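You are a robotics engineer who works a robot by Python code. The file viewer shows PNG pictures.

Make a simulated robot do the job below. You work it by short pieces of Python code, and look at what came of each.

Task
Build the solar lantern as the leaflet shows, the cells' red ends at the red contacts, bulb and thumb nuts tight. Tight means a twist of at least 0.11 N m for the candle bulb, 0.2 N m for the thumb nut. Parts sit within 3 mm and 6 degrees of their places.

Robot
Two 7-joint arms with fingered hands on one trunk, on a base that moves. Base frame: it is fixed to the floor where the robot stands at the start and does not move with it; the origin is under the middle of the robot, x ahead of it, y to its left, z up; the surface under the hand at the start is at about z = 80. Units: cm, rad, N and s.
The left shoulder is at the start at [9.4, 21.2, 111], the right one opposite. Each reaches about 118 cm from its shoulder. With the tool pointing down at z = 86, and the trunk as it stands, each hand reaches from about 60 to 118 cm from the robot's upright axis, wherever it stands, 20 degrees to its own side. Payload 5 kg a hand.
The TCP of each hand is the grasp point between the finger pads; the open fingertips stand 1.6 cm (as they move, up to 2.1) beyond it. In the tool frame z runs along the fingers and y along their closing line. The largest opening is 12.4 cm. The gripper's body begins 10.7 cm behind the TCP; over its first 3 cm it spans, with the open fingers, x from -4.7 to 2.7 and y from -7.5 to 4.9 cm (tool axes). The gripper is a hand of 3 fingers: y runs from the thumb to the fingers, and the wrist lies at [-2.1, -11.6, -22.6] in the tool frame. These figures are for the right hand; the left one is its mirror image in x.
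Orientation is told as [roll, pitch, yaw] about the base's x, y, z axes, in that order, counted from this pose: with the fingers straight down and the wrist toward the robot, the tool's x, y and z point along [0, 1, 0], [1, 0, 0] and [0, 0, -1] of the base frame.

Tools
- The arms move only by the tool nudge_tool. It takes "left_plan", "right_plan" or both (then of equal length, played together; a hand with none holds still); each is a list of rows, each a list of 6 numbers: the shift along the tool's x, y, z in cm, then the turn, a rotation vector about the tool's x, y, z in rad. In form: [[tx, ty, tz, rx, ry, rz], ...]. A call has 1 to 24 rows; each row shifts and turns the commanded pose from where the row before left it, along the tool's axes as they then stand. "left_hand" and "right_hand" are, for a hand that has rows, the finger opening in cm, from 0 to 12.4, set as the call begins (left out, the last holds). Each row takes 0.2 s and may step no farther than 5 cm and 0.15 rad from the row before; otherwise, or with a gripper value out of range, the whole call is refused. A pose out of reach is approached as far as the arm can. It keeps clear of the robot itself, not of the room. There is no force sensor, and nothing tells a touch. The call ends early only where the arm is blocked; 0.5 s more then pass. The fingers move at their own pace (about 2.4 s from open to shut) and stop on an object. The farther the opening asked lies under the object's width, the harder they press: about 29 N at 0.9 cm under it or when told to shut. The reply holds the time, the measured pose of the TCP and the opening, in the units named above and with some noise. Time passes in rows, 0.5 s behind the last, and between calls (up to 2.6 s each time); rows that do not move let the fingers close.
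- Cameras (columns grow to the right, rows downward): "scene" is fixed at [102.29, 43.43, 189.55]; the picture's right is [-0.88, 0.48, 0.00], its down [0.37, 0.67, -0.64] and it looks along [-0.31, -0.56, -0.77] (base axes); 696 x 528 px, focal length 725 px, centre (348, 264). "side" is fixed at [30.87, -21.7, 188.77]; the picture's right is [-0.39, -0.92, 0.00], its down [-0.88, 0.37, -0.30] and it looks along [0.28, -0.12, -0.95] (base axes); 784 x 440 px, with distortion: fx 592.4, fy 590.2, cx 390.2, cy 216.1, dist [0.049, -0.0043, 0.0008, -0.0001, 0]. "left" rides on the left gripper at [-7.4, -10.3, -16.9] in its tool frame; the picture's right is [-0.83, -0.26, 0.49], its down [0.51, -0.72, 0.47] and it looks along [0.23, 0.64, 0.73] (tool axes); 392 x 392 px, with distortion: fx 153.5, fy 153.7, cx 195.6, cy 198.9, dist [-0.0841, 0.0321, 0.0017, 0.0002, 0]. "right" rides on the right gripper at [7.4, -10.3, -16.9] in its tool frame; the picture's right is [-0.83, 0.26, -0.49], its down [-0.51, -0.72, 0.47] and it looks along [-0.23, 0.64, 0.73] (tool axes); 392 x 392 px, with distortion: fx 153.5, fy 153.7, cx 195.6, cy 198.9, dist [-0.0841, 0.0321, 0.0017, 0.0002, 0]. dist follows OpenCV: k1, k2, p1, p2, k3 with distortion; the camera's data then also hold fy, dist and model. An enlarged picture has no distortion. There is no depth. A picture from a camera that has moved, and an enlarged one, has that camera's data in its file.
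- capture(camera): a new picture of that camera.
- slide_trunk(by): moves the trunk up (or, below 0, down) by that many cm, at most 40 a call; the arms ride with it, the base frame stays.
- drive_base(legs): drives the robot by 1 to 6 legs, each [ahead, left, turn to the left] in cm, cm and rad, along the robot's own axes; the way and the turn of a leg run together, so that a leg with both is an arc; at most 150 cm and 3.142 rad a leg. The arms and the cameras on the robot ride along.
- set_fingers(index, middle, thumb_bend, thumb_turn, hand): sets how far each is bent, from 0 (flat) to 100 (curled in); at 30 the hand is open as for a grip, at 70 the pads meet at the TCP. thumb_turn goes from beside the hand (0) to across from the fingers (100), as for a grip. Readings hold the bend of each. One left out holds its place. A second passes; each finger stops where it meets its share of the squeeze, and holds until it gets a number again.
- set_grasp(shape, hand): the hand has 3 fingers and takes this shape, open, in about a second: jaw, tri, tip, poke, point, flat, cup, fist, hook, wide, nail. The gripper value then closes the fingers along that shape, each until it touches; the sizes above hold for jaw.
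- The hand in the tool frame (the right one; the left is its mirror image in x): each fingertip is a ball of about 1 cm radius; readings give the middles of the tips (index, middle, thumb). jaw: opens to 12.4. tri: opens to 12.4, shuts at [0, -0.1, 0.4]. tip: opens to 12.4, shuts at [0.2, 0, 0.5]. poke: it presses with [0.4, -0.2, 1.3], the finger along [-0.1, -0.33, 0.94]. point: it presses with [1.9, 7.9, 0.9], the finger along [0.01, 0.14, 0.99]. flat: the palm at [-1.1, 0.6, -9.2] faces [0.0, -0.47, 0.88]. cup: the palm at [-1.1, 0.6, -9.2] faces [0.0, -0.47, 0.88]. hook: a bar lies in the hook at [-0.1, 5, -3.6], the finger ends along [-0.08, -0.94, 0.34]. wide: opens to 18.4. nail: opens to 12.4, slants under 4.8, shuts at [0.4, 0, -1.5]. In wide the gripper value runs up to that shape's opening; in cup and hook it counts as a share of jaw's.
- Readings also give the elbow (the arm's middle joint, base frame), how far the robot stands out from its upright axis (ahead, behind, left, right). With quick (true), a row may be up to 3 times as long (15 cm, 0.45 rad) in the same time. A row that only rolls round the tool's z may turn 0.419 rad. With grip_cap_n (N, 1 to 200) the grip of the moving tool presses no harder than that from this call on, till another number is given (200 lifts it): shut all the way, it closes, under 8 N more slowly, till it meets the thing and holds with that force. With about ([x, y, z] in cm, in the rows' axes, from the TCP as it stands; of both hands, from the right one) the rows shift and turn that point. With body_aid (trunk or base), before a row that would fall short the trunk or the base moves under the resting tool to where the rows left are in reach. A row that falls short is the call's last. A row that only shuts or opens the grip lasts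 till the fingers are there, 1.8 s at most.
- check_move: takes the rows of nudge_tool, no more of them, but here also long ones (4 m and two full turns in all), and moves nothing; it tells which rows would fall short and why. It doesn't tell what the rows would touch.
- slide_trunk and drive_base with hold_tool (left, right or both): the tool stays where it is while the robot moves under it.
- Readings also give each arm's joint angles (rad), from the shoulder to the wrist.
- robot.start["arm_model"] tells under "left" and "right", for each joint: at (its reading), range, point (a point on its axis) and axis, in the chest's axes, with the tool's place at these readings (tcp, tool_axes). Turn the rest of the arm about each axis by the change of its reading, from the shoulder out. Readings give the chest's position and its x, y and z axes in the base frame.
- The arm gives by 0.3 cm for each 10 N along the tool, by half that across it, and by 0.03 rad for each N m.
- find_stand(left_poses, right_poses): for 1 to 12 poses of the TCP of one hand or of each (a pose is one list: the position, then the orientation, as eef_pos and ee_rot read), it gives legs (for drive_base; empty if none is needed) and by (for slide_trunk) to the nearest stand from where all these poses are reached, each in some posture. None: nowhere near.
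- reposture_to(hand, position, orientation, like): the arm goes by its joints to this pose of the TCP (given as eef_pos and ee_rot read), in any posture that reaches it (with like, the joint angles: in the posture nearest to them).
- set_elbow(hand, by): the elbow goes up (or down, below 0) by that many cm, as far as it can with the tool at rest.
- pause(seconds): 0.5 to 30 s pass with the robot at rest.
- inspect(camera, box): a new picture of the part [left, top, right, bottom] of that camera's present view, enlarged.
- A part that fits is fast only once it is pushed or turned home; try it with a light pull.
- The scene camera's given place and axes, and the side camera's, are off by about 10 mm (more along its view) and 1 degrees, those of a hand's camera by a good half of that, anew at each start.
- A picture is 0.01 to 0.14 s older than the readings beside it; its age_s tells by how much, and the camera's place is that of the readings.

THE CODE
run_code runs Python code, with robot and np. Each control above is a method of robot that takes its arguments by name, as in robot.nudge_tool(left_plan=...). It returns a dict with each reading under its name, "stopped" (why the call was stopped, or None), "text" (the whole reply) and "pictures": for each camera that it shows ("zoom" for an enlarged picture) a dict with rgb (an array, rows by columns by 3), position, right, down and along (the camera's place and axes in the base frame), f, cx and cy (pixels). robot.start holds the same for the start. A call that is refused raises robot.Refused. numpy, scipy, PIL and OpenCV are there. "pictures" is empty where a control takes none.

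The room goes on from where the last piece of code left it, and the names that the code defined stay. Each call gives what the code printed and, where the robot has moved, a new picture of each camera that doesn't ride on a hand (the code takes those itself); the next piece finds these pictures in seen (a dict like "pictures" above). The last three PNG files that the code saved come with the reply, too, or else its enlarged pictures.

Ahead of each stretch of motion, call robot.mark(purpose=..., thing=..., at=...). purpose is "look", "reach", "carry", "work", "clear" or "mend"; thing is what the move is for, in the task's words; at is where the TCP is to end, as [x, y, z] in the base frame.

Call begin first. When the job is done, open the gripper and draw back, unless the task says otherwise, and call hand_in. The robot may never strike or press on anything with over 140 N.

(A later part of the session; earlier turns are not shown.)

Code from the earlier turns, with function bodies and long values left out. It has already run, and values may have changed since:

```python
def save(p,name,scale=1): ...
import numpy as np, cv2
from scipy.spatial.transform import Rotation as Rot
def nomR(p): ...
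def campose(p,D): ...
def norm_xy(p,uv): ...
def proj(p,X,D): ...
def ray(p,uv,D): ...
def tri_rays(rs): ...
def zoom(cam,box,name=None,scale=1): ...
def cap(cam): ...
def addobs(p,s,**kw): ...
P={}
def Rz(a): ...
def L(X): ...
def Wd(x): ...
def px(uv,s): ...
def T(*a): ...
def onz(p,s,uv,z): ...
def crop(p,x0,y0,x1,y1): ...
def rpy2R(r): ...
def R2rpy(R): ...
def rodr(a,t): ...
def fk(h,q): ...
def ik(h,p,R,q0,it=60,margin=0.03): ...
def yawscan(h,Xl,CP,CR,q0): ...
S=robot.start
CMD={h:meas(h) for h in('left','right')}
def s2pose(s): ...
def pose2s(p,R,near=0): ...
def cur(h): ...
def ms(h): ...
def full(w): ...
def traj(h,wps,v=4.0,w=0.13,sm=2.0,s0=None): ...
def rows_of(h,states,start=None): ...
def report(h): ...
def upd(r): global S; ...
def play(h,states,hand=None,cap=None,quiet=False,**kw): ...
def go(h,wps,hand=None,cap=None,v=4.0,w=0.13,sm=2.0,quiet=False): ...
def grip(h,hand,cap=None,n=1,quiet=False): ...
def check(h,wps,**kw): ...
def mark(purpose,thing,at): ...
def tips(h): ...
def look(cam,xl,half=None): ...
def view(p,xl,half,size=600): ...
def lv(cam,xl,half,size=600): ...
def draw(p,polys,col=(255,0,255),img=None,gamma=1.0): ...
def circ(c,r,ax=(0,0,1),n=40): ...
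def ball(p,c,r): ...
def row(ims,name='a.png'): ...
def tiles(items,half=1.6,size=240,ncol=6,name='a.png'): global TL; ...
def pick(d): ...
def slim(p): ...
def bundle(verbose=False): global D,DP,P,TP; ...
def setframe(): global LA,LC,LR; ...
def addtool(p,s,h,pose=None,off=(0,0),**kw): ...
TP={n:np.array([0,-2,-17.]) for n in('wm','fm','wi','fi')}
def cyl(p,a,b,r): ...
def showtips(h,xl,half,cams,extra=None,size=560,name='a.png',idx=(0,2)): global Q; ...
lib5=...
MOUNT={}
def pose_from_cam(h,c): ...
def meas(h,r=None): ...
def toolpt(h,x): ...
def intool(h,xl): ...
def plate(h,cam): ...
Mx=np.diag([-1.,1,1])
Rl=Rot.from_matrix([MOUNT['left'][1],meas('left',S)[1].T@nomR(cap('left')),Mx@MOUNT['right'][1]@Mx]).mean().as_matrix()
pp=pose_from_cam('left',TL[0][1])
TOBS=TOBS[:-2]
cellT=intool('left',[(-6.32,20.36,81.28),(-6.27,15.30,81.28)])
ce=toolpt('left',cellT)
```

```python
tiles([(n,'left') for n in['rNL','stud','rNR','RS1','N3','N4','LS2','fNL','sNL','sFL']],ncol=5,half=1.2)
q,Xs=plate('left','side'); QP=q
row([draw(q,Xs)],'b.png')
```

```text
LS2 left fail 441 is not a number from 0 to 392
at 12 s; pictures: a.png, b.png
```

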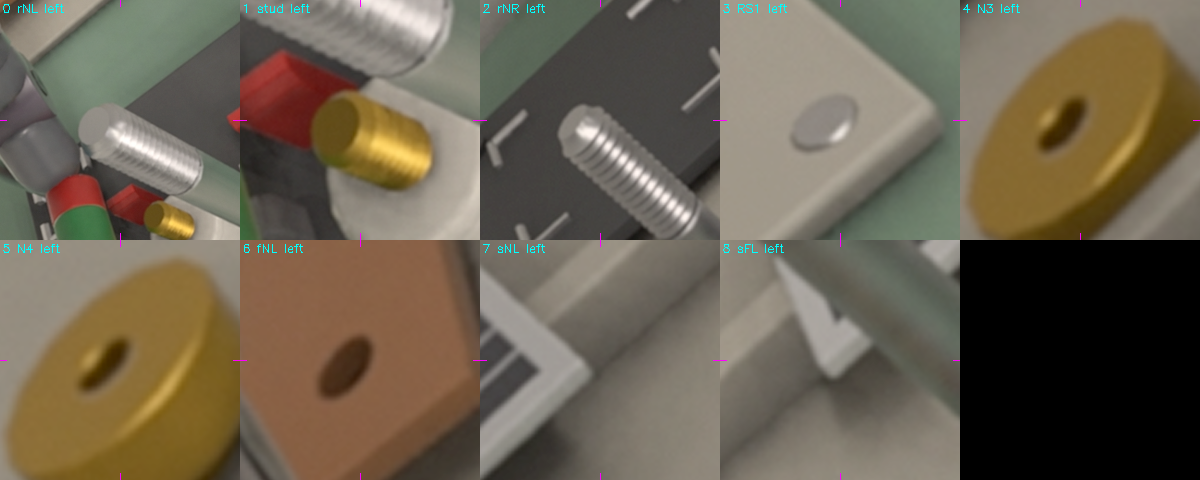

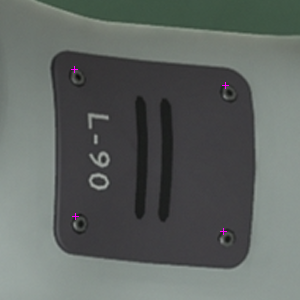

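```python
pick({0:(95,126),1:(335,126),2:(573,127),3:(823,122),4:(1062,123),5:(103,364),6:(345,367)})
addtool(QP,1,'left',wm=(77,77),fm=(229,93),wi=(79,224),fi=(227,237))
print('reading',pose2s(*meas('left',S),-90),'cam',ms('left'),'cmd',cur('left'))
src=open('lib4.py').read()
# tool points share the pose correction of the hand camera at that pose
src=src.replace("np.array([.025,.025,.025,.0007,.0007,.0007])","np.array([.07,.07,.07,.001,.001,.001])")
src=src.replace("keys=sorted(set(key(o) for o in allob if o[1]['cam'] in('left','right'))); nk=len(keys)",
 "tkey=lambda o:(o[3],)+tuple(np.round(o[4][0]+o[4][1]@MOUNT[o[3]][0],2))\n    keys=[]\n    def kidx(k):\n        for i,kk in enumerate(keys):\n            if kk[0]==k[0] and np.linalg.norm(np.subtract(kk[1:],k[1:]))<0.25: return i\n        keys.append(k); return len(keys)-1\n    kk0=[kidx(key(o)) if o[1]['cam'] in('left','right') else -1 for o in allob]; tk=np.array([kidx(tkey(o)) for o in TOBS]); nk=len(keys)\n    tRc=np.array([o[4][1]@MOUNT[o[3]][1] for o in TOBS]); tCc=np.array([o[4][0]+o[4][1]@MOUNT[o[3]][0] for o in TOBS])")
src=src.replace("ki=np.array([keys.index(key(o)) if o[1]['cam'] in('left','right') else nk for o in allob])","ki=np.array([k if k>=0 else nk for k in kk0])")
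src=src.replace("Xa=np.vstack([X[pi],tp+np.einsum('nij,nj->ni',tR,Xt[ti])])","Xw=tp+np.einsum('nij,nj->ni',tR,Xt[ti]); Xw=Xw+np.einsum('nij,nj->ni',tRc,dp[tk,:3])+np.cross(np.einsum('nij,nj->ni',tRc,dp[tk,3:]),Xw-tCc); Xa=np.vstack([X[pi],Xw])")
src=src.replace("e[len(ob):].ravel()/0.04","e[len(ob):].ravel()/0.025")
open('lib4.py','w').write(src); exec(src)
pp=pose_from_cam('left',robot.start['pictures']['left']); pr=pose_from_cam('right',robot.start['pictures']['right'])
for i,o in enumerate(TOBS):
    if o[3]=='right': TOBS[i]=o[:4]+(pr,)
    elif o[1]['cam']=='scene': TOBS[i]=o[:4]+(pp,)
bundle(True)
for k,v in DP.items(): print(k,v[:3],np.degrees(v[3:]))
print('reading',pose2s(*meas('left',S),-90),'cam',ms('left'),'cmd',cur('left'))
print(LR.T@nomR(cap('left'))@list(DP.values())[3][:3])
save(np.zeros((8,8,3)),'a.png')
```

```text
reading [  2.184   0.057  87.01  -90.009  -0.002 -10.199] cam [  2.413   0.149  87.079 -89.994   0.06  -10.037] cmd [  2.2   0.   87.  -90.   -0.  -10. ]
rms 0.013 bad []
side [-0.11  -0.081 -0.411] [-0.356  0.589  0.019] sd [0.137 0.153 0.412]
scene [-0.447  0.715 -0.765] [-0.298  0.033  0.463] sd [0.154 0.258 0.358]
left [ 0.359 -0.501  0.385] [ 0.28   0.496 -0.356] sd [0.209 0.167 0.294]
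right [ 0.118 -0.743  0.713] [0.147 0.755 0.151] sd [0.217 0.182 0.319]
sd rod [0.067 0.062 0.39 ] max pose corr [0.133 0.028 0.063 0.    0.001 0.   ]
LC [ 60.357 -36.687  -0.095] LA -20.47
('right', np.float64(30.27), np.float64(-47.05), np.float64(124.2)) [ 0.001 -0.018  0.006] [ 0.003 -0.001 -0.003]
('left', np.float64(64.58), np.float64(-11.83), np.float64(129.25)) [-0.036 -0.017 -0.063] [ 0.026  0.025 -0.   ]
('left', np.float64(54.01), np.float64(-4.44), np.float64(107.43)) [-0.062  0.028  0.04 ] [-0.012  0.011  0.001]
('left', np.float64(56.58), np.float64(-24.12), np.float64(102.51)) [ 0.133 -0.013  0.021] [-0.012 -0.04  -0.009]
reading [  2.082   0.091  87.185 -89.999   0.    -10.199] cam [  2.311   0.182  87.255 -89.983   0.062 -10.037] cmd [  2.098   0.033  87.176 -89.989   0.002 -10.   ]
[-0.097  0.012 -0.093]
at 12 s; pictures: a.png
```

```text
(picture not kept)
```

```python
lib6='''
def campose(p,D):
    R=nomR(p); d=D[p['cam']].copy()
    if p['cam'] in('left','right'):
        for k,v in DP.items():
            if k[0]==p['cam'] and np.linalg.norm(np.subtract(k[1:],p['position']))<0.06: d=d+v
    return np.asarray(p['position'])+R@d[:3], R@Rot.from_rotvec(d[3:6]).as_matrix()
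def meas(h,r=None):
    if r is not None: return np.array(r[h+'_eef_pos'],float),rpy2R(r[h+'_ee_rot'])
    c=cap(h); a=pose_from_cam(h,c); b=meas(h,S)
    for k,v in DP.items():
        if k[0]==h and np.linalg.norm(np.subtract(k[1:],c['position']))<0.06: return a[0]+nomR(c)@v[:3],a[1]
    return (a[0]+b[0])/2,Rot.from_matrix([a[1],b[1]]).mean().as_matrix()
def addtool(p,s,h,pose=None,off=(0,0),**kw):
    pose=pose or pose_from_cam(h,cap(h))
    for n,uv in kw.items():
        uv=px(np.array(uv,float)-off,s); TOBS.append((n,slim(p),uv,h,pose))
def box(c,sz,R=np.eye(3)):
    c=np.array(c,float); h=np.array(sz)/2; sq=np.array([[1,1],[1,-1],[-1,-1],[-1,1],[1,1]]); out=[]
    for z in(-1,1): out.append(c+(np.c_[sq,np.full(5,z)]*h)@R.T)
    for i in range(4): out.append(np.array([out[0][i],out[1][i]]))
    return out
def show(xl,half,cams,extra=None,size=560,name='a.png',gamma=0.7,ref=None):
    global Q
    ims=[];Q={}
    for cam in cams:
        q=lv(cam,xl,half,size); Q[cam]=q; im=draw(q,extra(q) if extra else [],gamma=gamma)
        if ref: im=draw(q,ref(q),(0,255,255),im)
        ims.append(im)
    row(ims,name)
def redraw(extra=None,name='a.png',gamma=0.7,ref=None):
    row([draw(q,ref(q) if ref else [],(0,255,255),draw(q,extra(q) if extra else [],gamma=gamma)) for q in Q.values()],name)
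'''
open('lib6.py','w').write(lib6); exec(lib6)
def cellm(q,c,yaw=0,pit=0):
    c=np.array(c,float); ax=Rot.from_euler('xz',[pit,yaw],degrees=True).apply([0,1,0])
    return cyl(q,c+2.53*ax,c-2.42*ax,.71)+[circ(c-1.38*ax,.71,ax)]
def contacts(q): return sum([box((sx*2.25,sy*2.8,82.92),(1.05,.4,1.44)) for sx in(1,-1) for sy in(1,-1)],[])
ce=toolpt('left',cellT); print(ce.mean(0),ms('left'))
show((2.2,0,85),3.8,['left','right','scene'],extra=lambda q:cellm(q,(2.2,0.13,86.05)),ref=contacts,size=620)
```

```text
[ 2.139  0.139 86.096] [  2.214   0.194  87.162 -89.983   0.062 -10.037]
at 12 s; pictures: a.png
```

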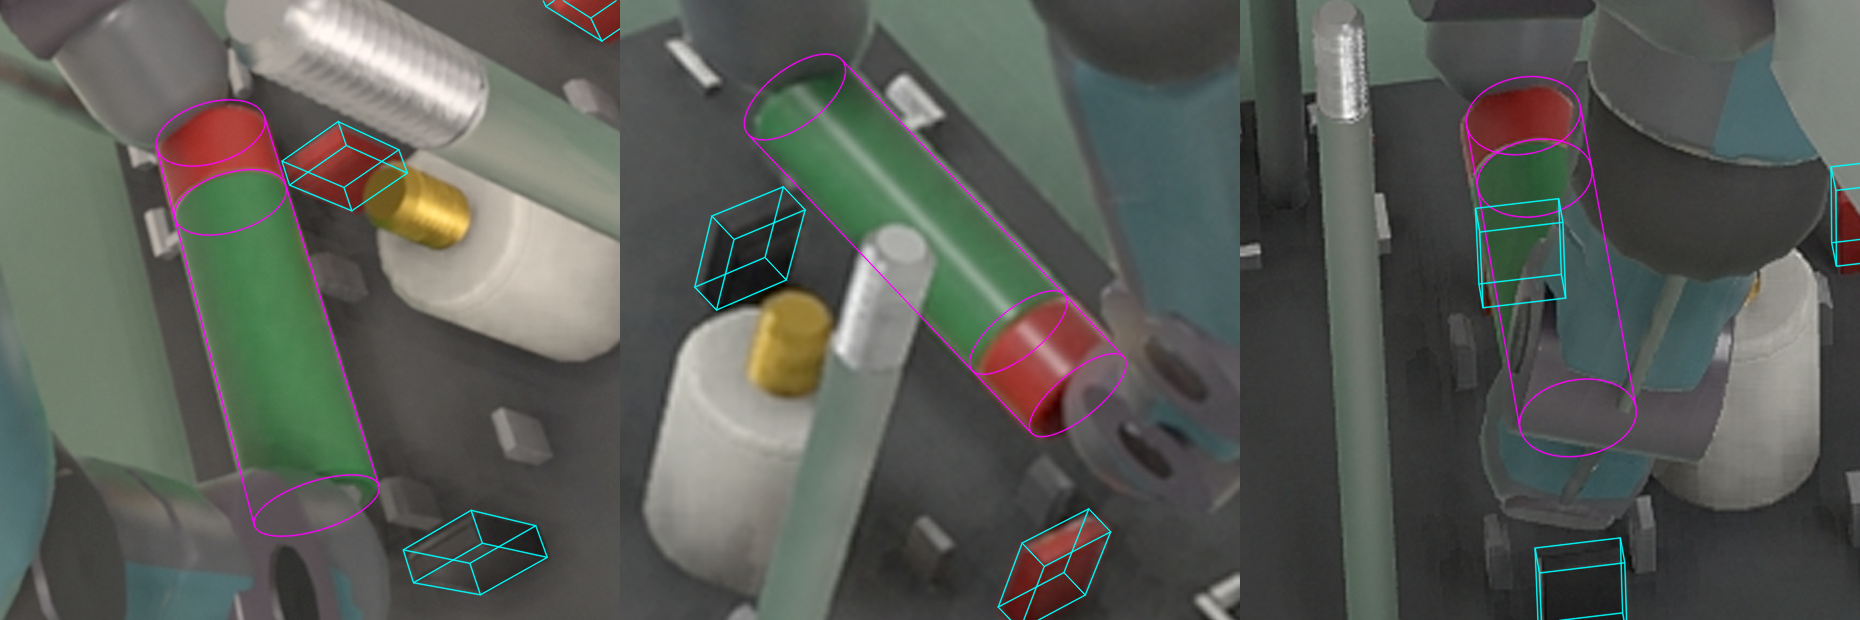

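```python
def rel(h,dx=0,dy=0,dz=0,dpsi=0,dtx=0,dty=0): return cur(h)+[dx,dy,dz,dpsi,dtx,dty]
go('left',[rel('left',0.02,-0.06,-2.05)],v=0.8,sm=1.5)
show((2.2,0,84),3.8,['left','right','scene'],extra=lambda q:cellm(q,(2.27,0.0,83.95)),size=560)
```

```text
left t 13.2 at [  2.25   0.02  85.21 -89.99   0.1  -10.13] err [ 0.13  0.05  0.08  0.    0.1  -0.13] w 4.41 bend [54.0, 100.0, 56.0, 100.0] stop None
at 13 s; pictures: scene, side, a.png
```

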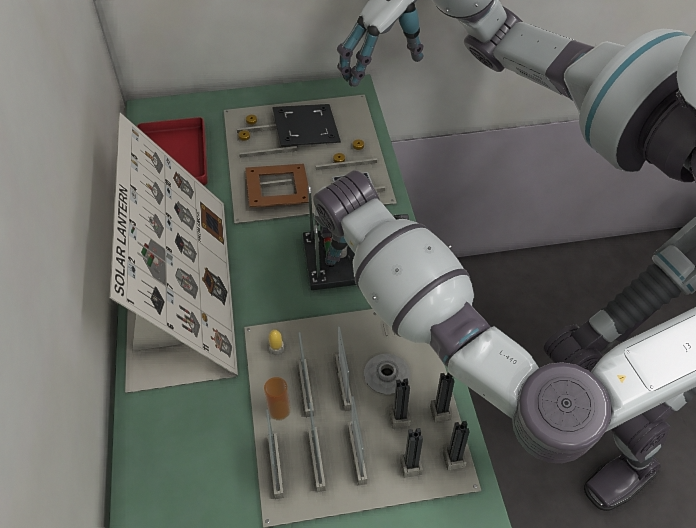

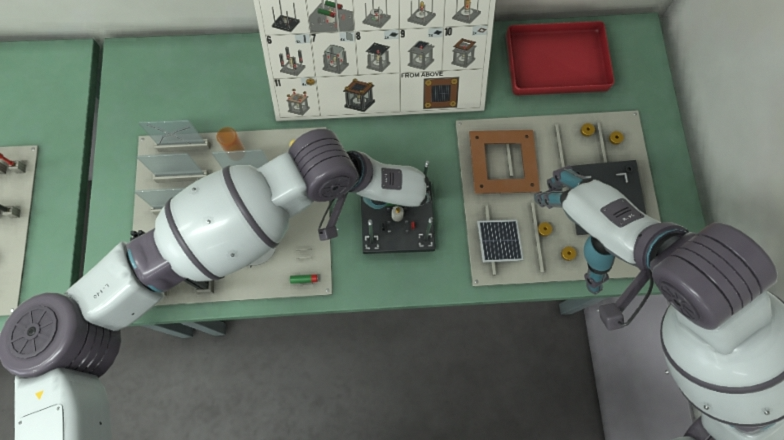

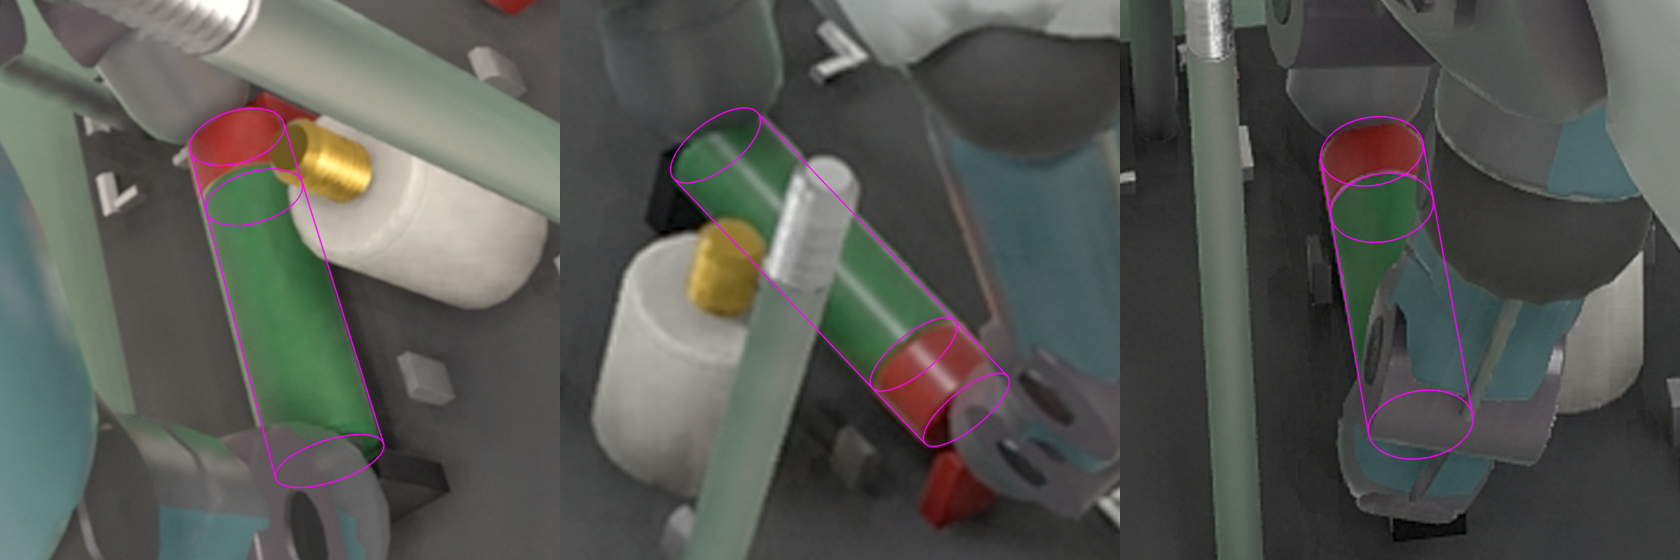

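```python
mark('clear','first cell',(2.2,0,100))
go('left',[rel('left',0,0,-0.12)],sm=0.5,quiet=True)
grip('left',6.0)
show((2.2,0,83.2),3.8,['left','right','scene'],extra=lambda q:cellm(q,(2.27,0.0,82.91)),size=500)
```

```text
left t 15.4 at [  2.26  -0.03  85.09 -89.96   0.07 -10.18] err [ 0.14  0.    0.08  0.03  0.07 -0.18] w 5.98 bend [50.0, 93.0, 51.0, 100.0] stop None
at 15 s; pictures: scene, side, a.png
```

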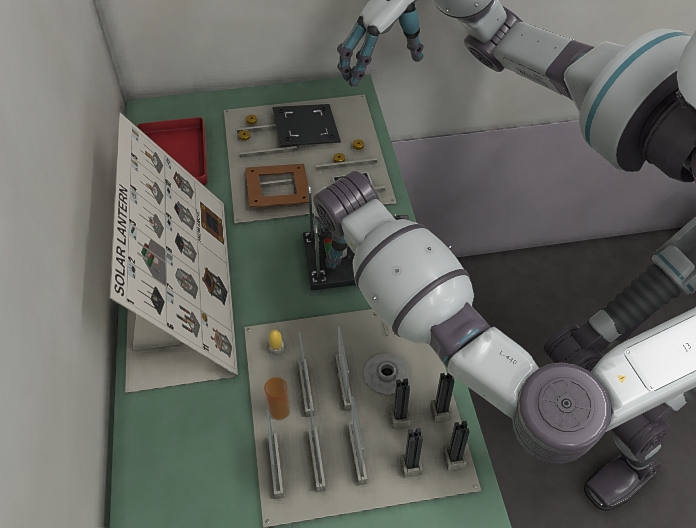

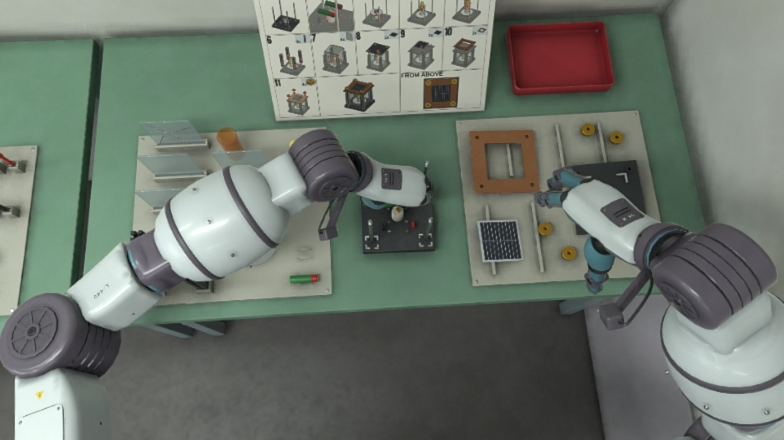

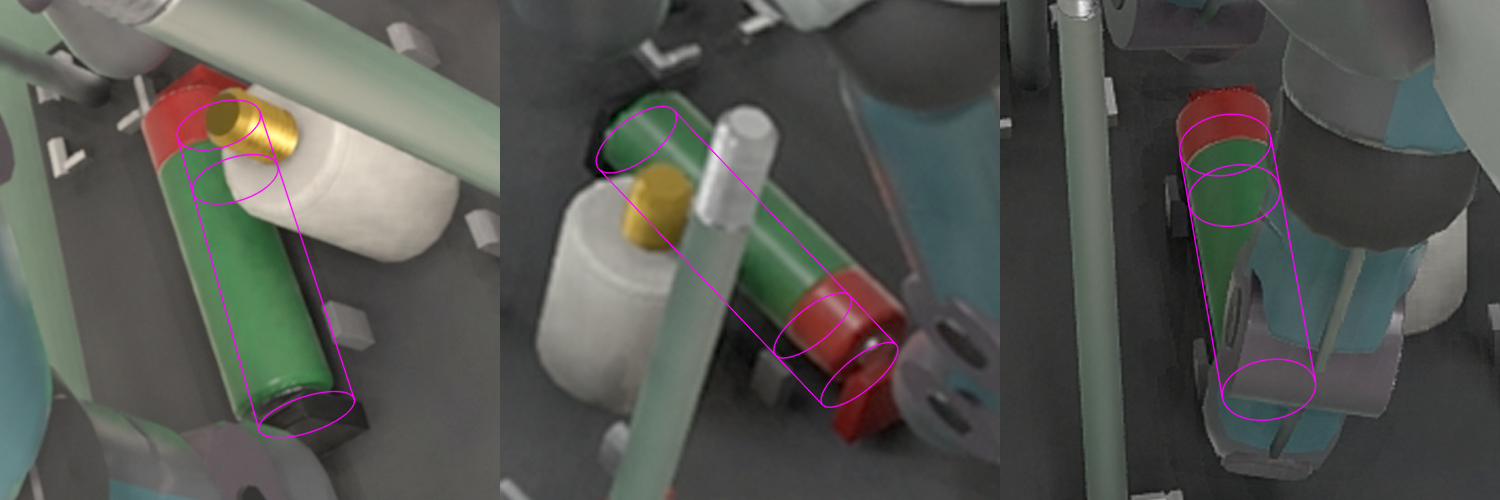

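```python
redraw(lambda q:cellm(q,(2.27,0.0,83.52)),'b.png')
mark('work','first cell',(2.2,0,84.8))
go('left',[rel('left',0,0,1.2)],sm=1,quiet=True)
grip('left',1.0,cap=200,quiet=True); print(tips('left'),S['left_width'])
go('left',[rel('left',0,0,-1.6)],v=0.5,sm=1.5); print(tips('left'))
show((2.2,0,83.2),3.8,['left','right','scene'],extra=lambda q:cellm(q,(2.27,0.0,82.91)),size=500)
```

```text
[[ 1.964 -1.334 85.702]
 [ 2.366  0.388 92.124]
 [ 2.307  1.596 85.888]] 0.98
left t 19.0 at [  2.07  -0.1   85.24 -89.99  -0.01 -10.22] err [-0.04 -0.08  0.63  0.   -0.01 -0.22] w 0.97 bend [66.0, 93.0, 67.0, 100.0] stop None
[[ 1.859 -1.413 84.684]
 [ 2.245  0.318 91.104]
 [ 2.201  1.517 84.867]]
at 19 s; pictures: scene, side, b.png, a.png
```

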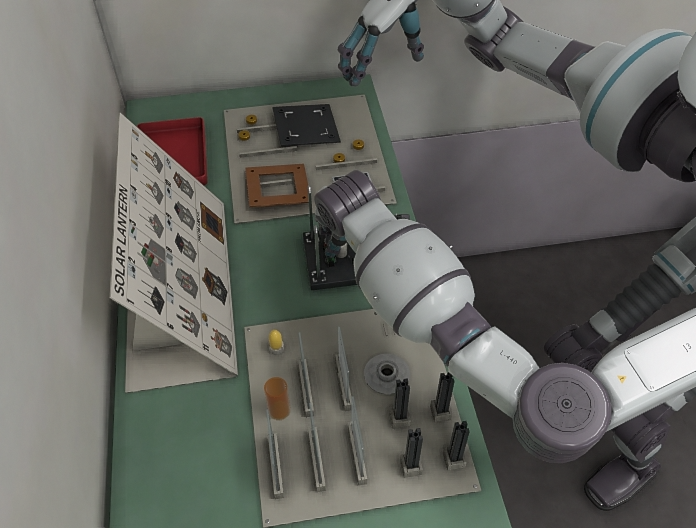

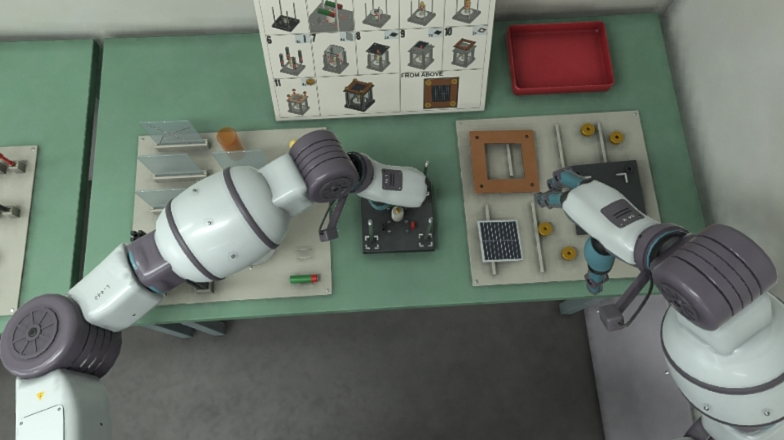

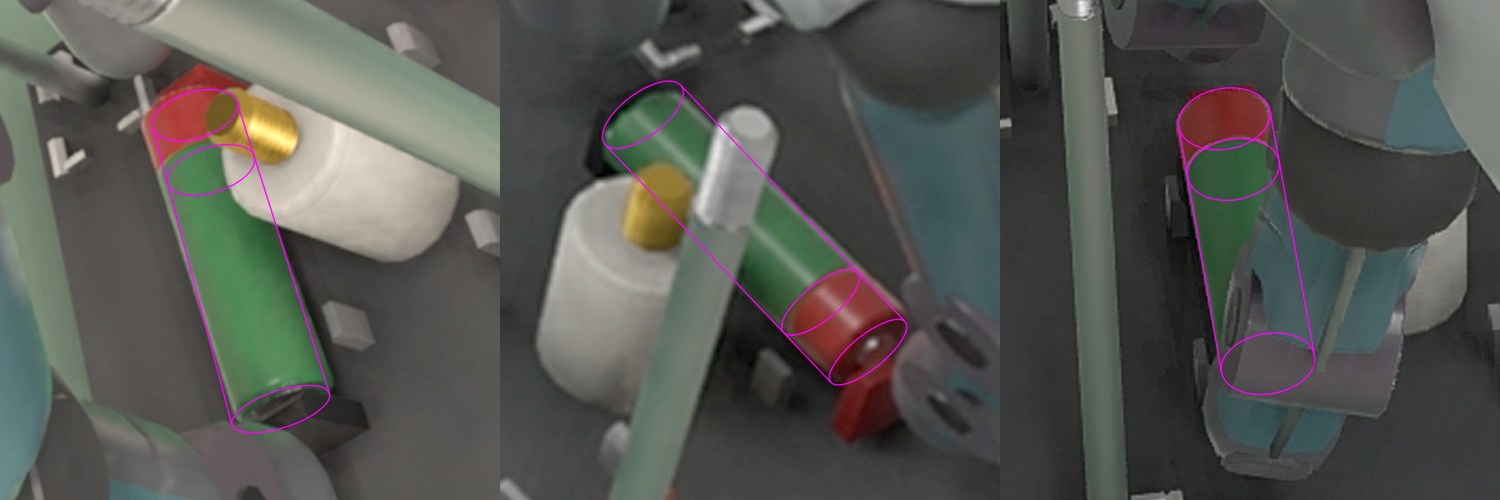

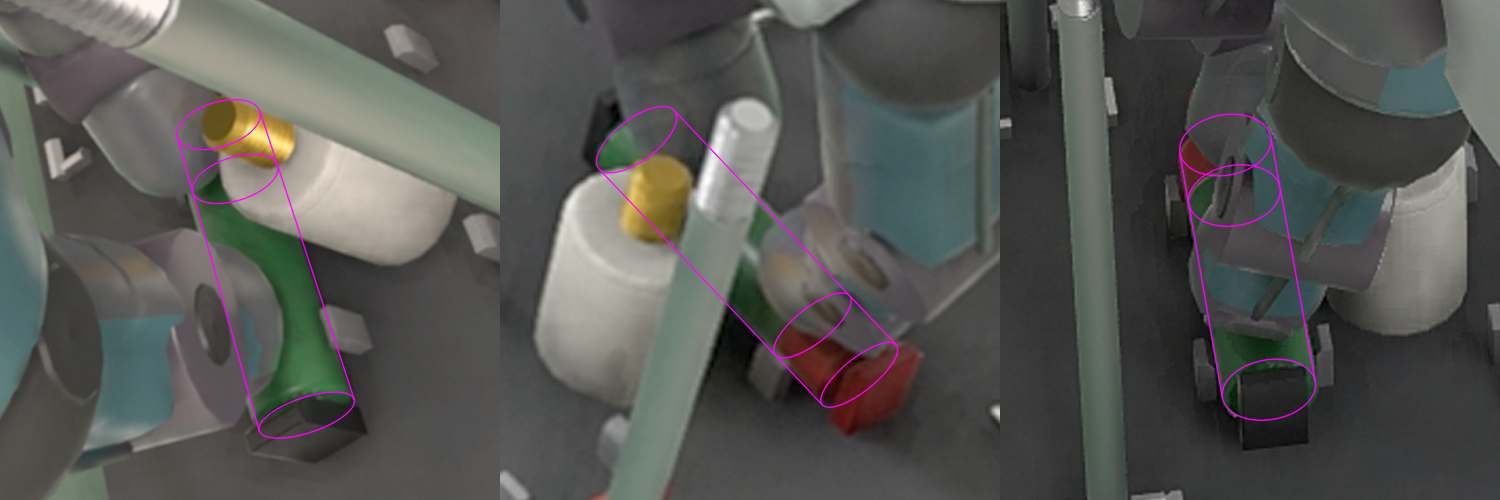

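```python
mark('clear','first cell',(2.1,0,99))
c=cur('left')
st=traj('left',[(c[0],c[1],99.5,-90,0,-10),(-3,9,100,-90,0,-4),(-11.13,17.78,90,-89.4,0,5),(-11.13,17.78,82.3,-89.4,0,5)],v=[4,4,4,2.2])
print(len(st))
play('left',st[:3],quiet=True) if False else None
mark('reach','second cell',(-11.13,17.78,82.3))
play('left',st,hand=6.4)
print(tips('left'))
show((-11.15,17.8,81.5),4.5,['left','right'],extra=lambda q:cellm(q,(-11.15,17.75,81.28),0.6)+[ball(q,t,1) for t in tips('left')[[0,2]]],size=500)
```

```text
16
left t 22.5 at [-10.89  17.9   82.45 -89.67   0.02   4.93] err [ 0.24  0.12  0.15 -0.27  0.02 -0.07] w 6.26 bend [49.0, 93.0, 51.0, 100.0] stop None
[[-10.896  13.716  82.026]
 [ -9.197  18.321  88.063]
 [-10.951  22.166  82.183]]
at 23 s; pictures: scene, side, a.png
```

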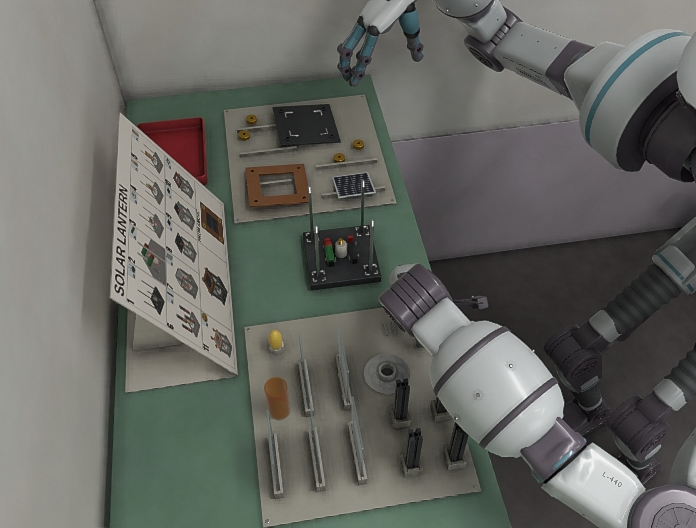

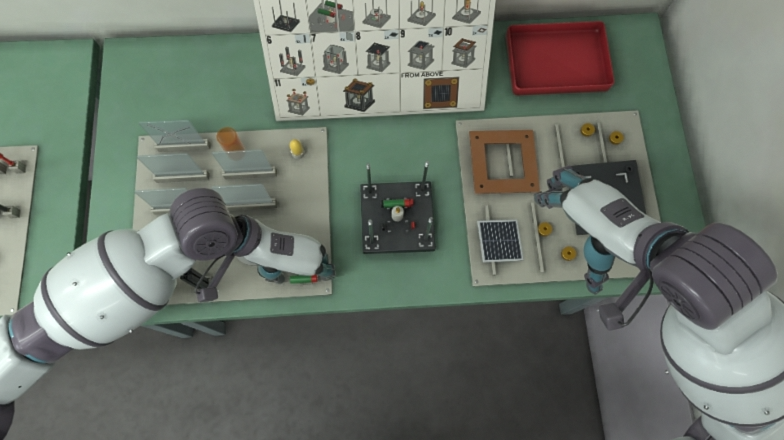

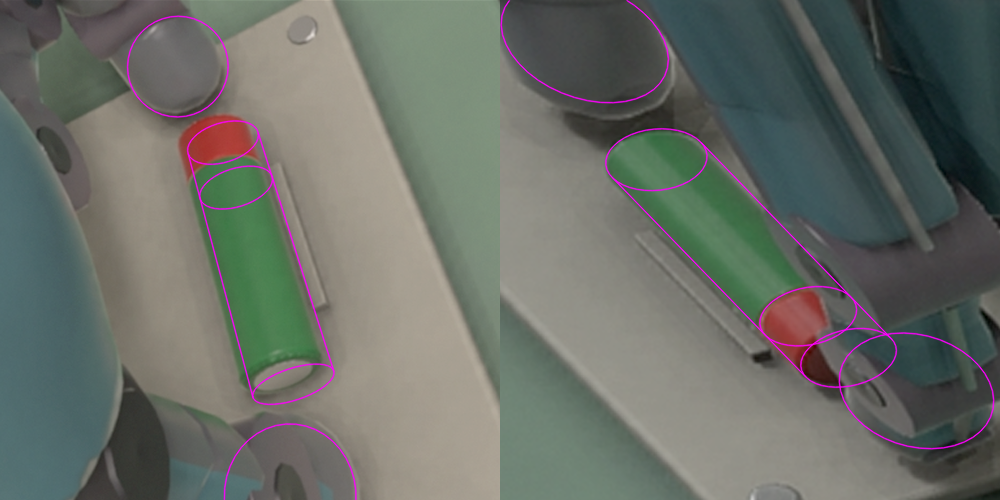

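```python
play('left',[rel('left',-0.08,0,0)]*2,hand=0,cap=8)
grip('left',0,quiet=True) if S['left_width']>5.0 else None
print(S['left_width'])
assert 4.2<S['left_width']<5.2
mark('carry','second cell',(-2.27,0,85))
go('left',[rel('left',0,0,6),(-6,12,99.5,-90,0,5),(-2.4,1,100,-90,0,5),(-2.3,0,96,-90,0,5),(-2.3,0,86.5,-90,0,5)],v=[2.5,4,4,3,2.5],sm=2.5)
show((-2.27,0,84.5),3.8,['left','right','side','scene'],extra=lambda q:cellm(q,(-2.27,0,85.45)),ref=contacts,size=480)
```

```text
left t 24.2 at [-11.    17.86  82.43 -89.66  -0.03   4.84] err [ 0.21  0.08  0.13 -0.26 -0.03 -0.16] w 4.42 bend [55.0, 97.0, 55.0, 100.0] stop None
4.42
left t 28.1 at [ -2.34   0.03  86.56 -90.22  -0.01   5.11] err [-0.04  0.03  0.06 -0.22 -0.01  0.11] w 4.52 bend [55.0, 100.0, 56.0, 100.0] stop None
at 28 s; pictures: scene, side, a.png
```

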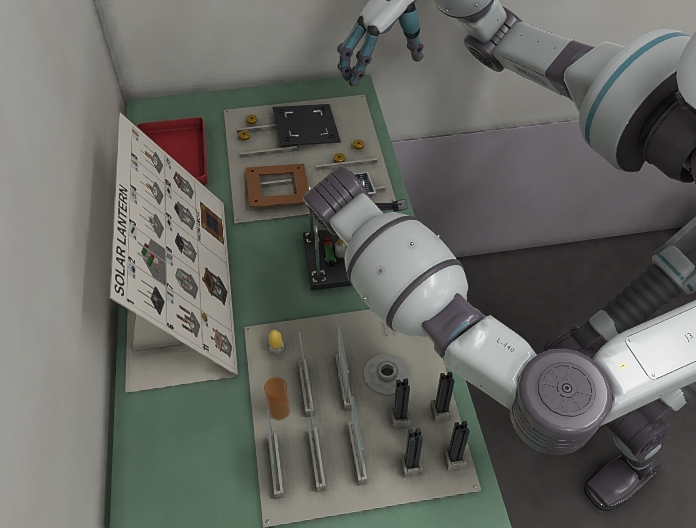

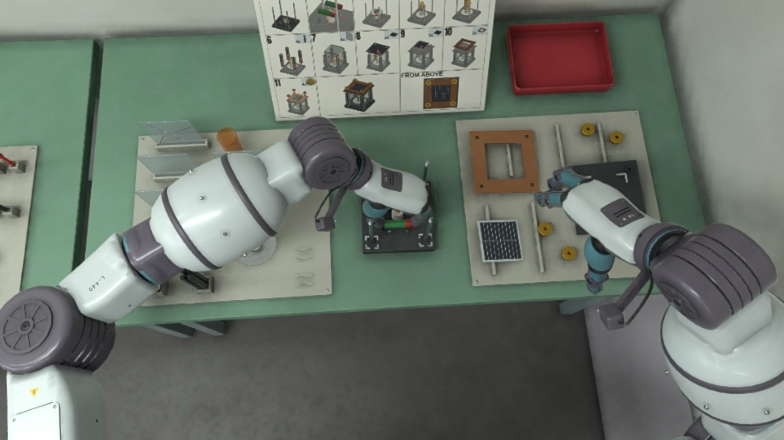

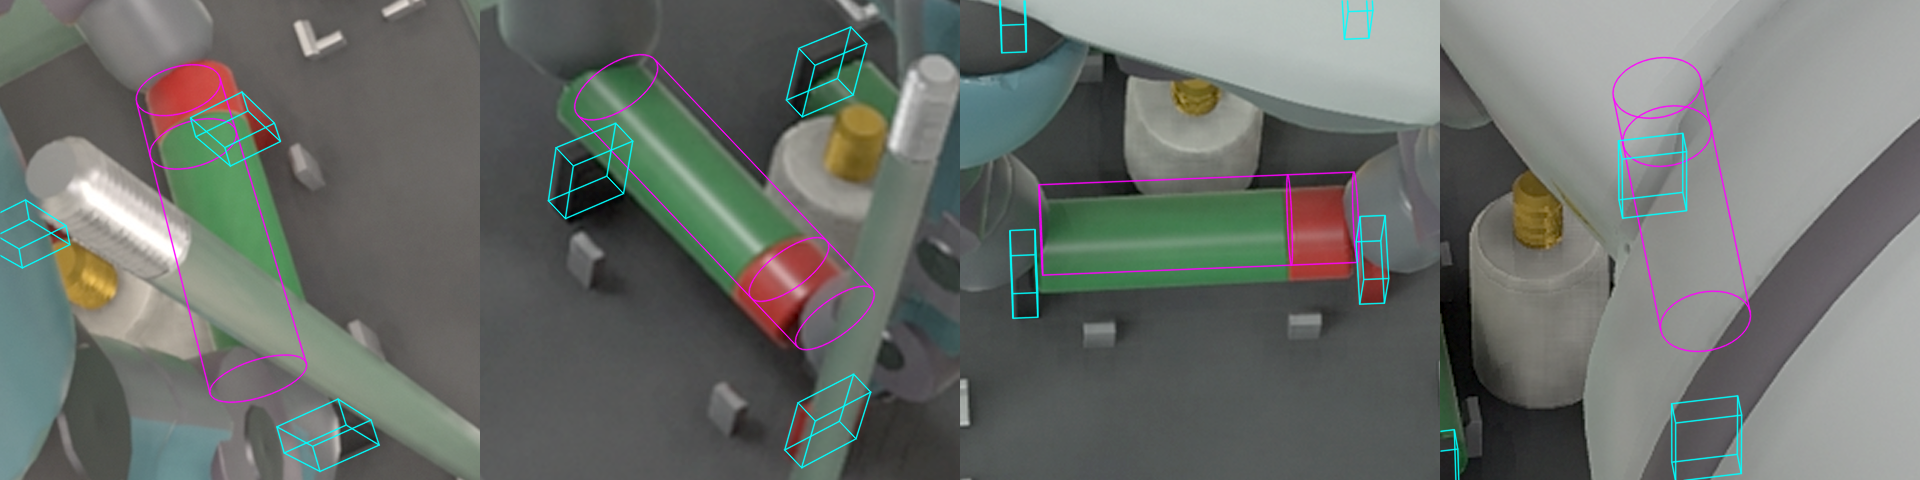

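```python
go('left',[rel('left',0.24,-0.02,-0.5),rel('left',0.24,-0.02,-1.5)],v=0.6,sm=1.2)
row([draw(q,cellm(q,(-2.27,0,83.95)),gamma=.7) for q in [lv(c,(-2.27,0,83.6),3.8,420) for c in('right','side')]],'b.png')
grip('left',6.0)
show((-2.27,0,83.4),3.8,['right','side'],extra=lambda q:cellm(q,(-2.27,0,83.52)),size=420)
```

```text
left t 29.3 at [ -2.02  -0.02  85.01 -90.25   0.09   5.06] err [ 0.04 -0.    0.01 -0.25  0.09  0.06] w 4.49 bend [55.0, 100.0, 56.0, 100.0] stop None
left t 30.9 at [ -2.03  -0.03  85.04 -90.25   0.01   5.05] err [ 0.03 -0.01  0.04 -0.25  0.01  0.05] w 6.05 bend [50.0, 93.0, 50.0, 100.0] stop None
at 31 s; pictures: scene, side, b.png, a.png
```

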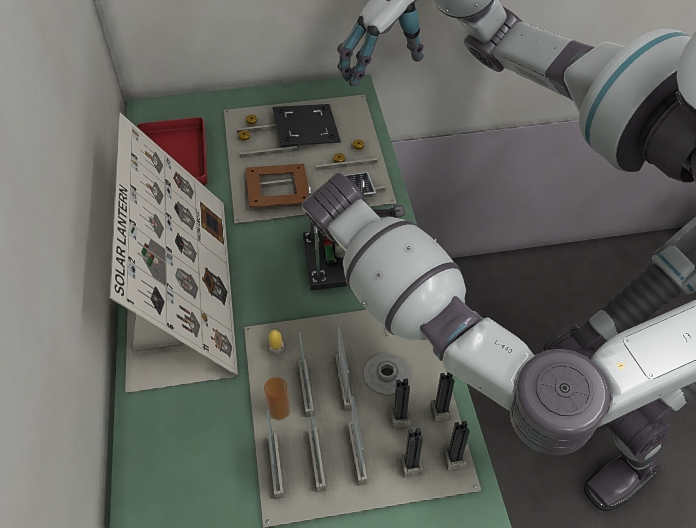

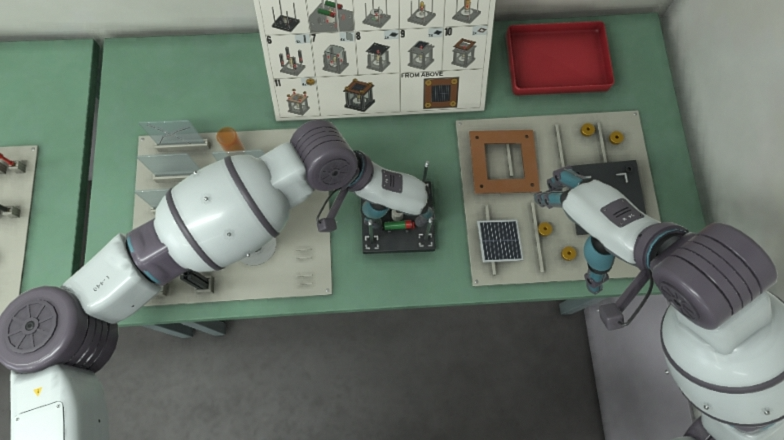

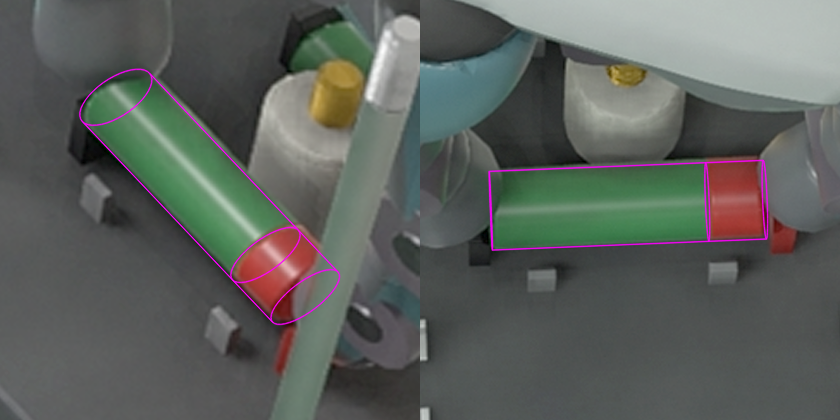

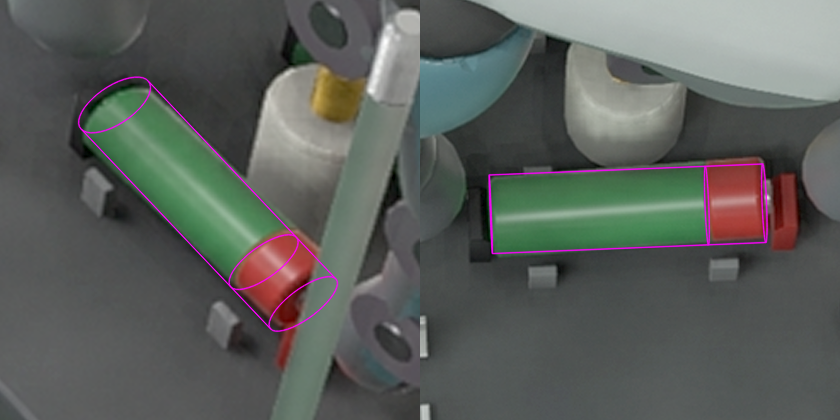

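```python
mark('work','second cell',(-2.1,0,84.7))
go('left',[rel('left',-0.06,0,1.4)],sm=1,quiet=True)
grip('left',1.0,cap=200,quiet=True)
go('left',[rel('left',0,0,-1.75)],v=0.5,sm=1.5); print(tips('left'))
show((-2.27,0,83.2),3.8,['right','side'],extra=lambda q:cellm(q,(-2.27,0,82.91)),size=420)
```

```text
left t 34.9 at [ -2.03  -0.11  85.16 -90.26  -0.18   4.96] err [ 0.09 -0.09  0.51 -0.26 -0.18 -0.04] w 1.02 bend [65.0, 93.0, 67.0, 100.0] stop None
[[-2.349 -1.642 84.652]
 [-0.26   0.361 90.688]
 [-2.02   1.438 84.925]]
at 35 s; pictures: scene, side, a.png
```

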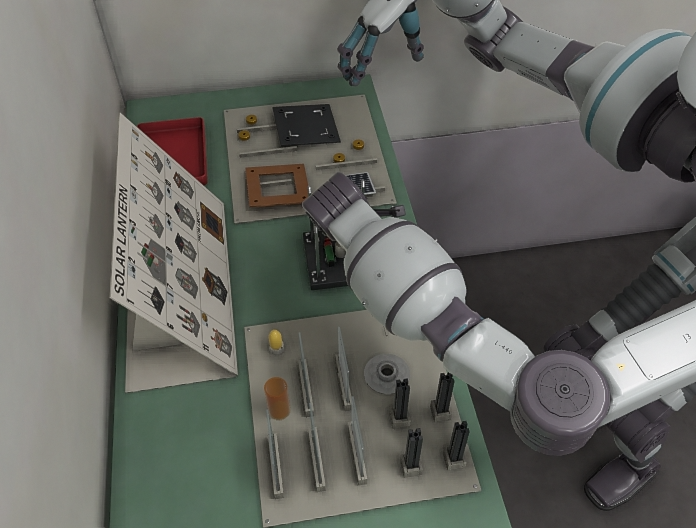

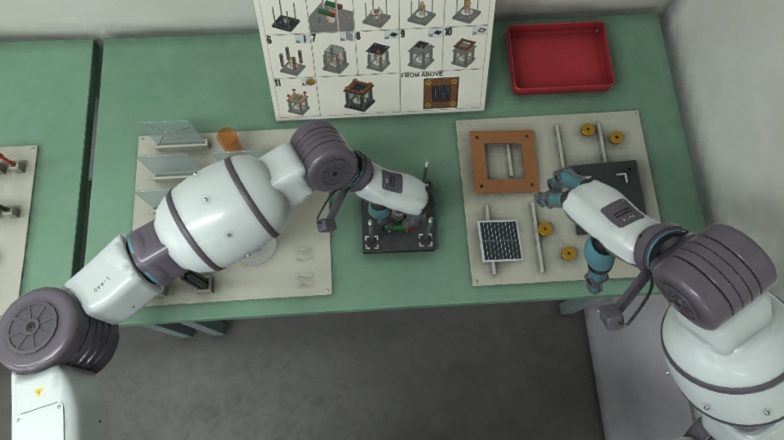

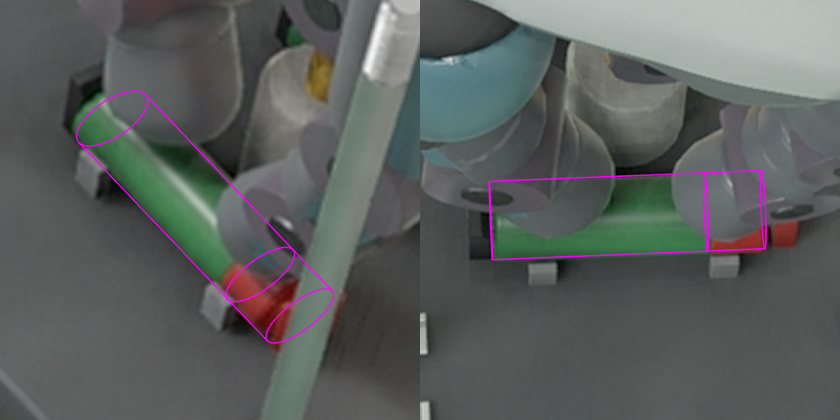

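```python
c=cur('left'); rf=L(P['refl']); print(rf)
mark('reach','reflector',(rf[0],rf[1],82.3))
go('left',[(c[0],c[1],99.5,-90,0,5),(-3.5,12,100,-80,0,0),(rf[0],rf[1]-1,96,-62),(rf[0]-0.05,rf[1],92,-60),(rf[0]-0.05,rf[1],85,-60)],hand=4.6,v=[4,4,4,3,2.2],sm=2.5)
def reflm(q,c):
    c=np.array(c,float)
    return cyl(q,c,c-[0,0,1.18],1.5)+[circ(c,1.15),circ(c-[0,0,1.18],4.0)]
show(rf,4.6,['left','right','side'],extra=lambda q:reflm(q,rf),size=560)
row([draw(q,cellm(q,(-2.27,0,82.91))+cellm(q,(2.27,0,82.91)),gamma=.7) for q in [lv(c,(0,0,83),4.2,420) for c in('right','side','scene')]],'b.png')
```

```text
[-4.081 27.028 81.876]
left t 39.0 at [ -4.12  27.12  84.9  -60.06  -0.11   0.16] err [ 0.01  0.09 -0.1  -0.06 -0.11  0.16] w 4.38 bend [54.0, 93.0, 56.0, 100.0] stop None
at 39 s; pictures: scene, side, a.png, b.png
```

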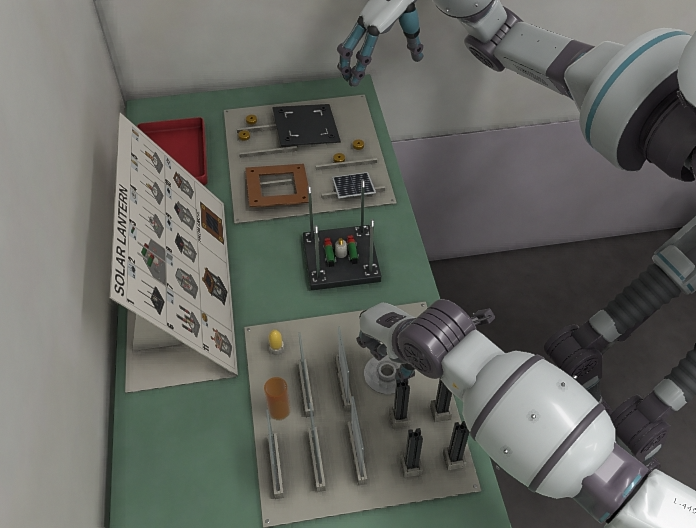

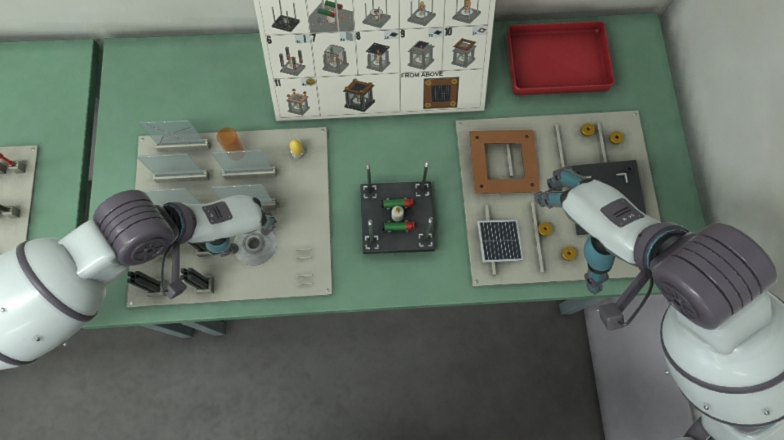

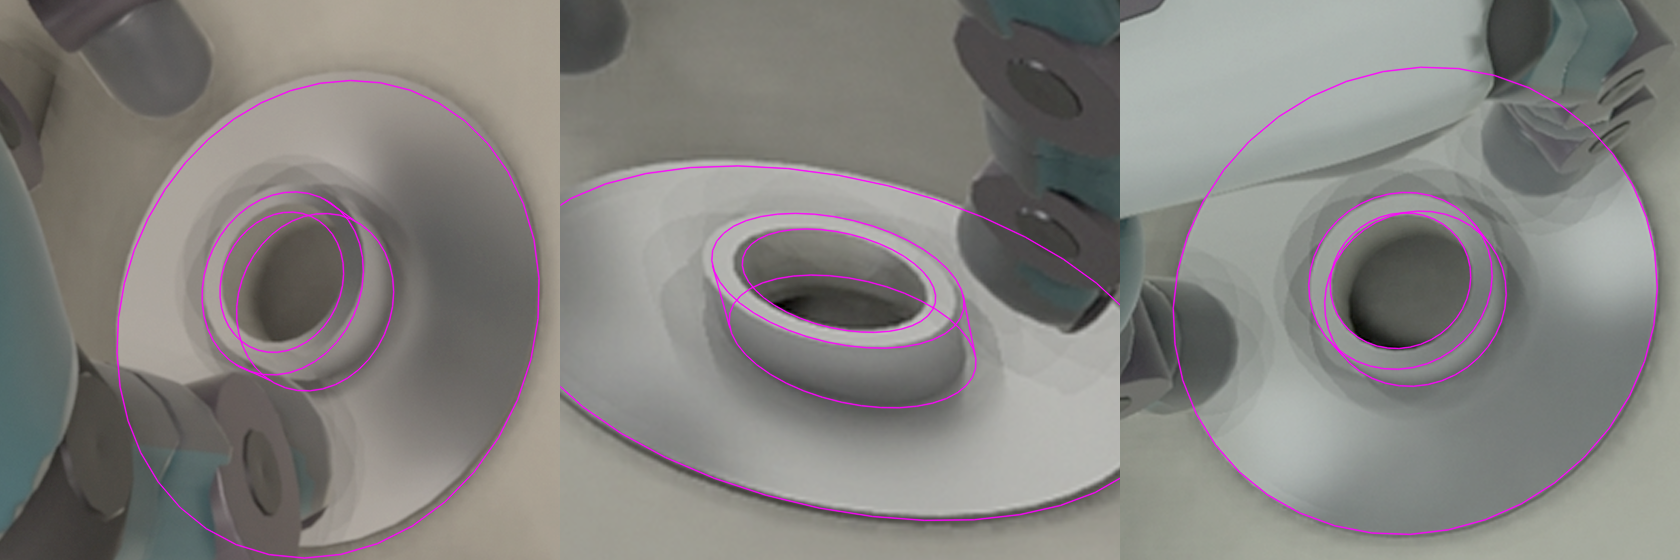

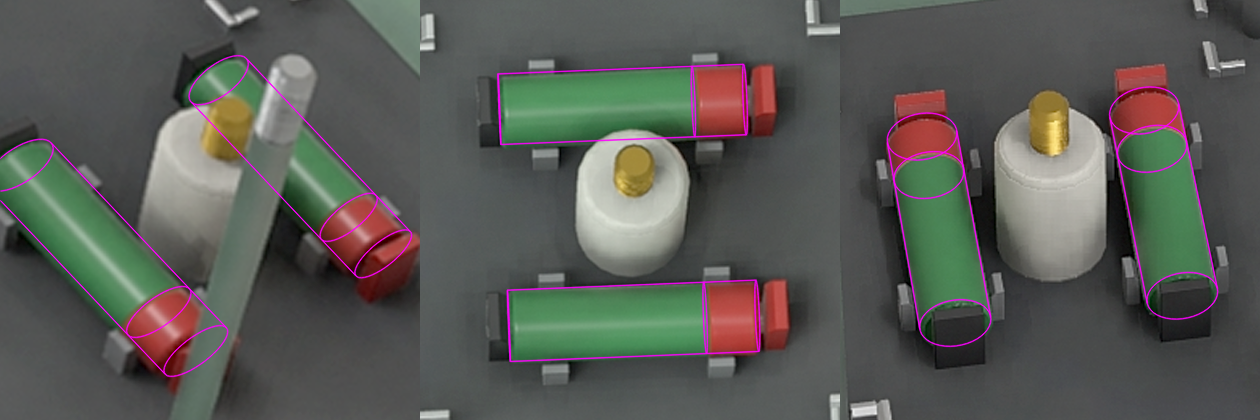

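```python
go('left',[rel('left',0.08,0,-2.68)],v=1.2,sm=1.5,hand=4.2)
grip('left',0,cap=8); print(tips('left'))
reflT=intool('left',rf); print(reflT)
assert 2.2<S['left_width']<3.2
mark('carry','reflector',(0,0,85.3))
go('left',[rel('left',0,0,4)],v=1.5,sm=2)
c=toolpt('left',reflT)
show(c,4.6,['left','right','side'],extra=lambda q:reflm(q,c),size=500)
```

```text
left t 40.1 at [ -3.94  26.98  82.5  -60.12  -0.21   0.11] err [ 0.11 -0.04  0.18 -0.12 -0.21  0.11] w 4.19 bend [56.0, 93.0, 56.0, 100.0] stop None
left t 41.2 at [ -3.91  27.03  82.58 -60.06  -0.35  -0.  ] err [ 0.14  0.    0.26 -0.06 -0.35 -0.  ] w 2.09 bend [64.0, 93.0, 58.0, 100.0] stop None
[[-3.375 25.44  82.033]
 [-3.028 28.101 88.237]
 [-5.418 29.631 82.208]]
[-0.149 -0.089  0.707]
Traceback (most recent call last):
  File "code35", line 5, in <module>
    assert 2.2<S['left_width']<3.2
           ^^^^^^^^^^^^^^^^^^^^^^^
AssertionError
at 41 s; pictures: scene, side
```

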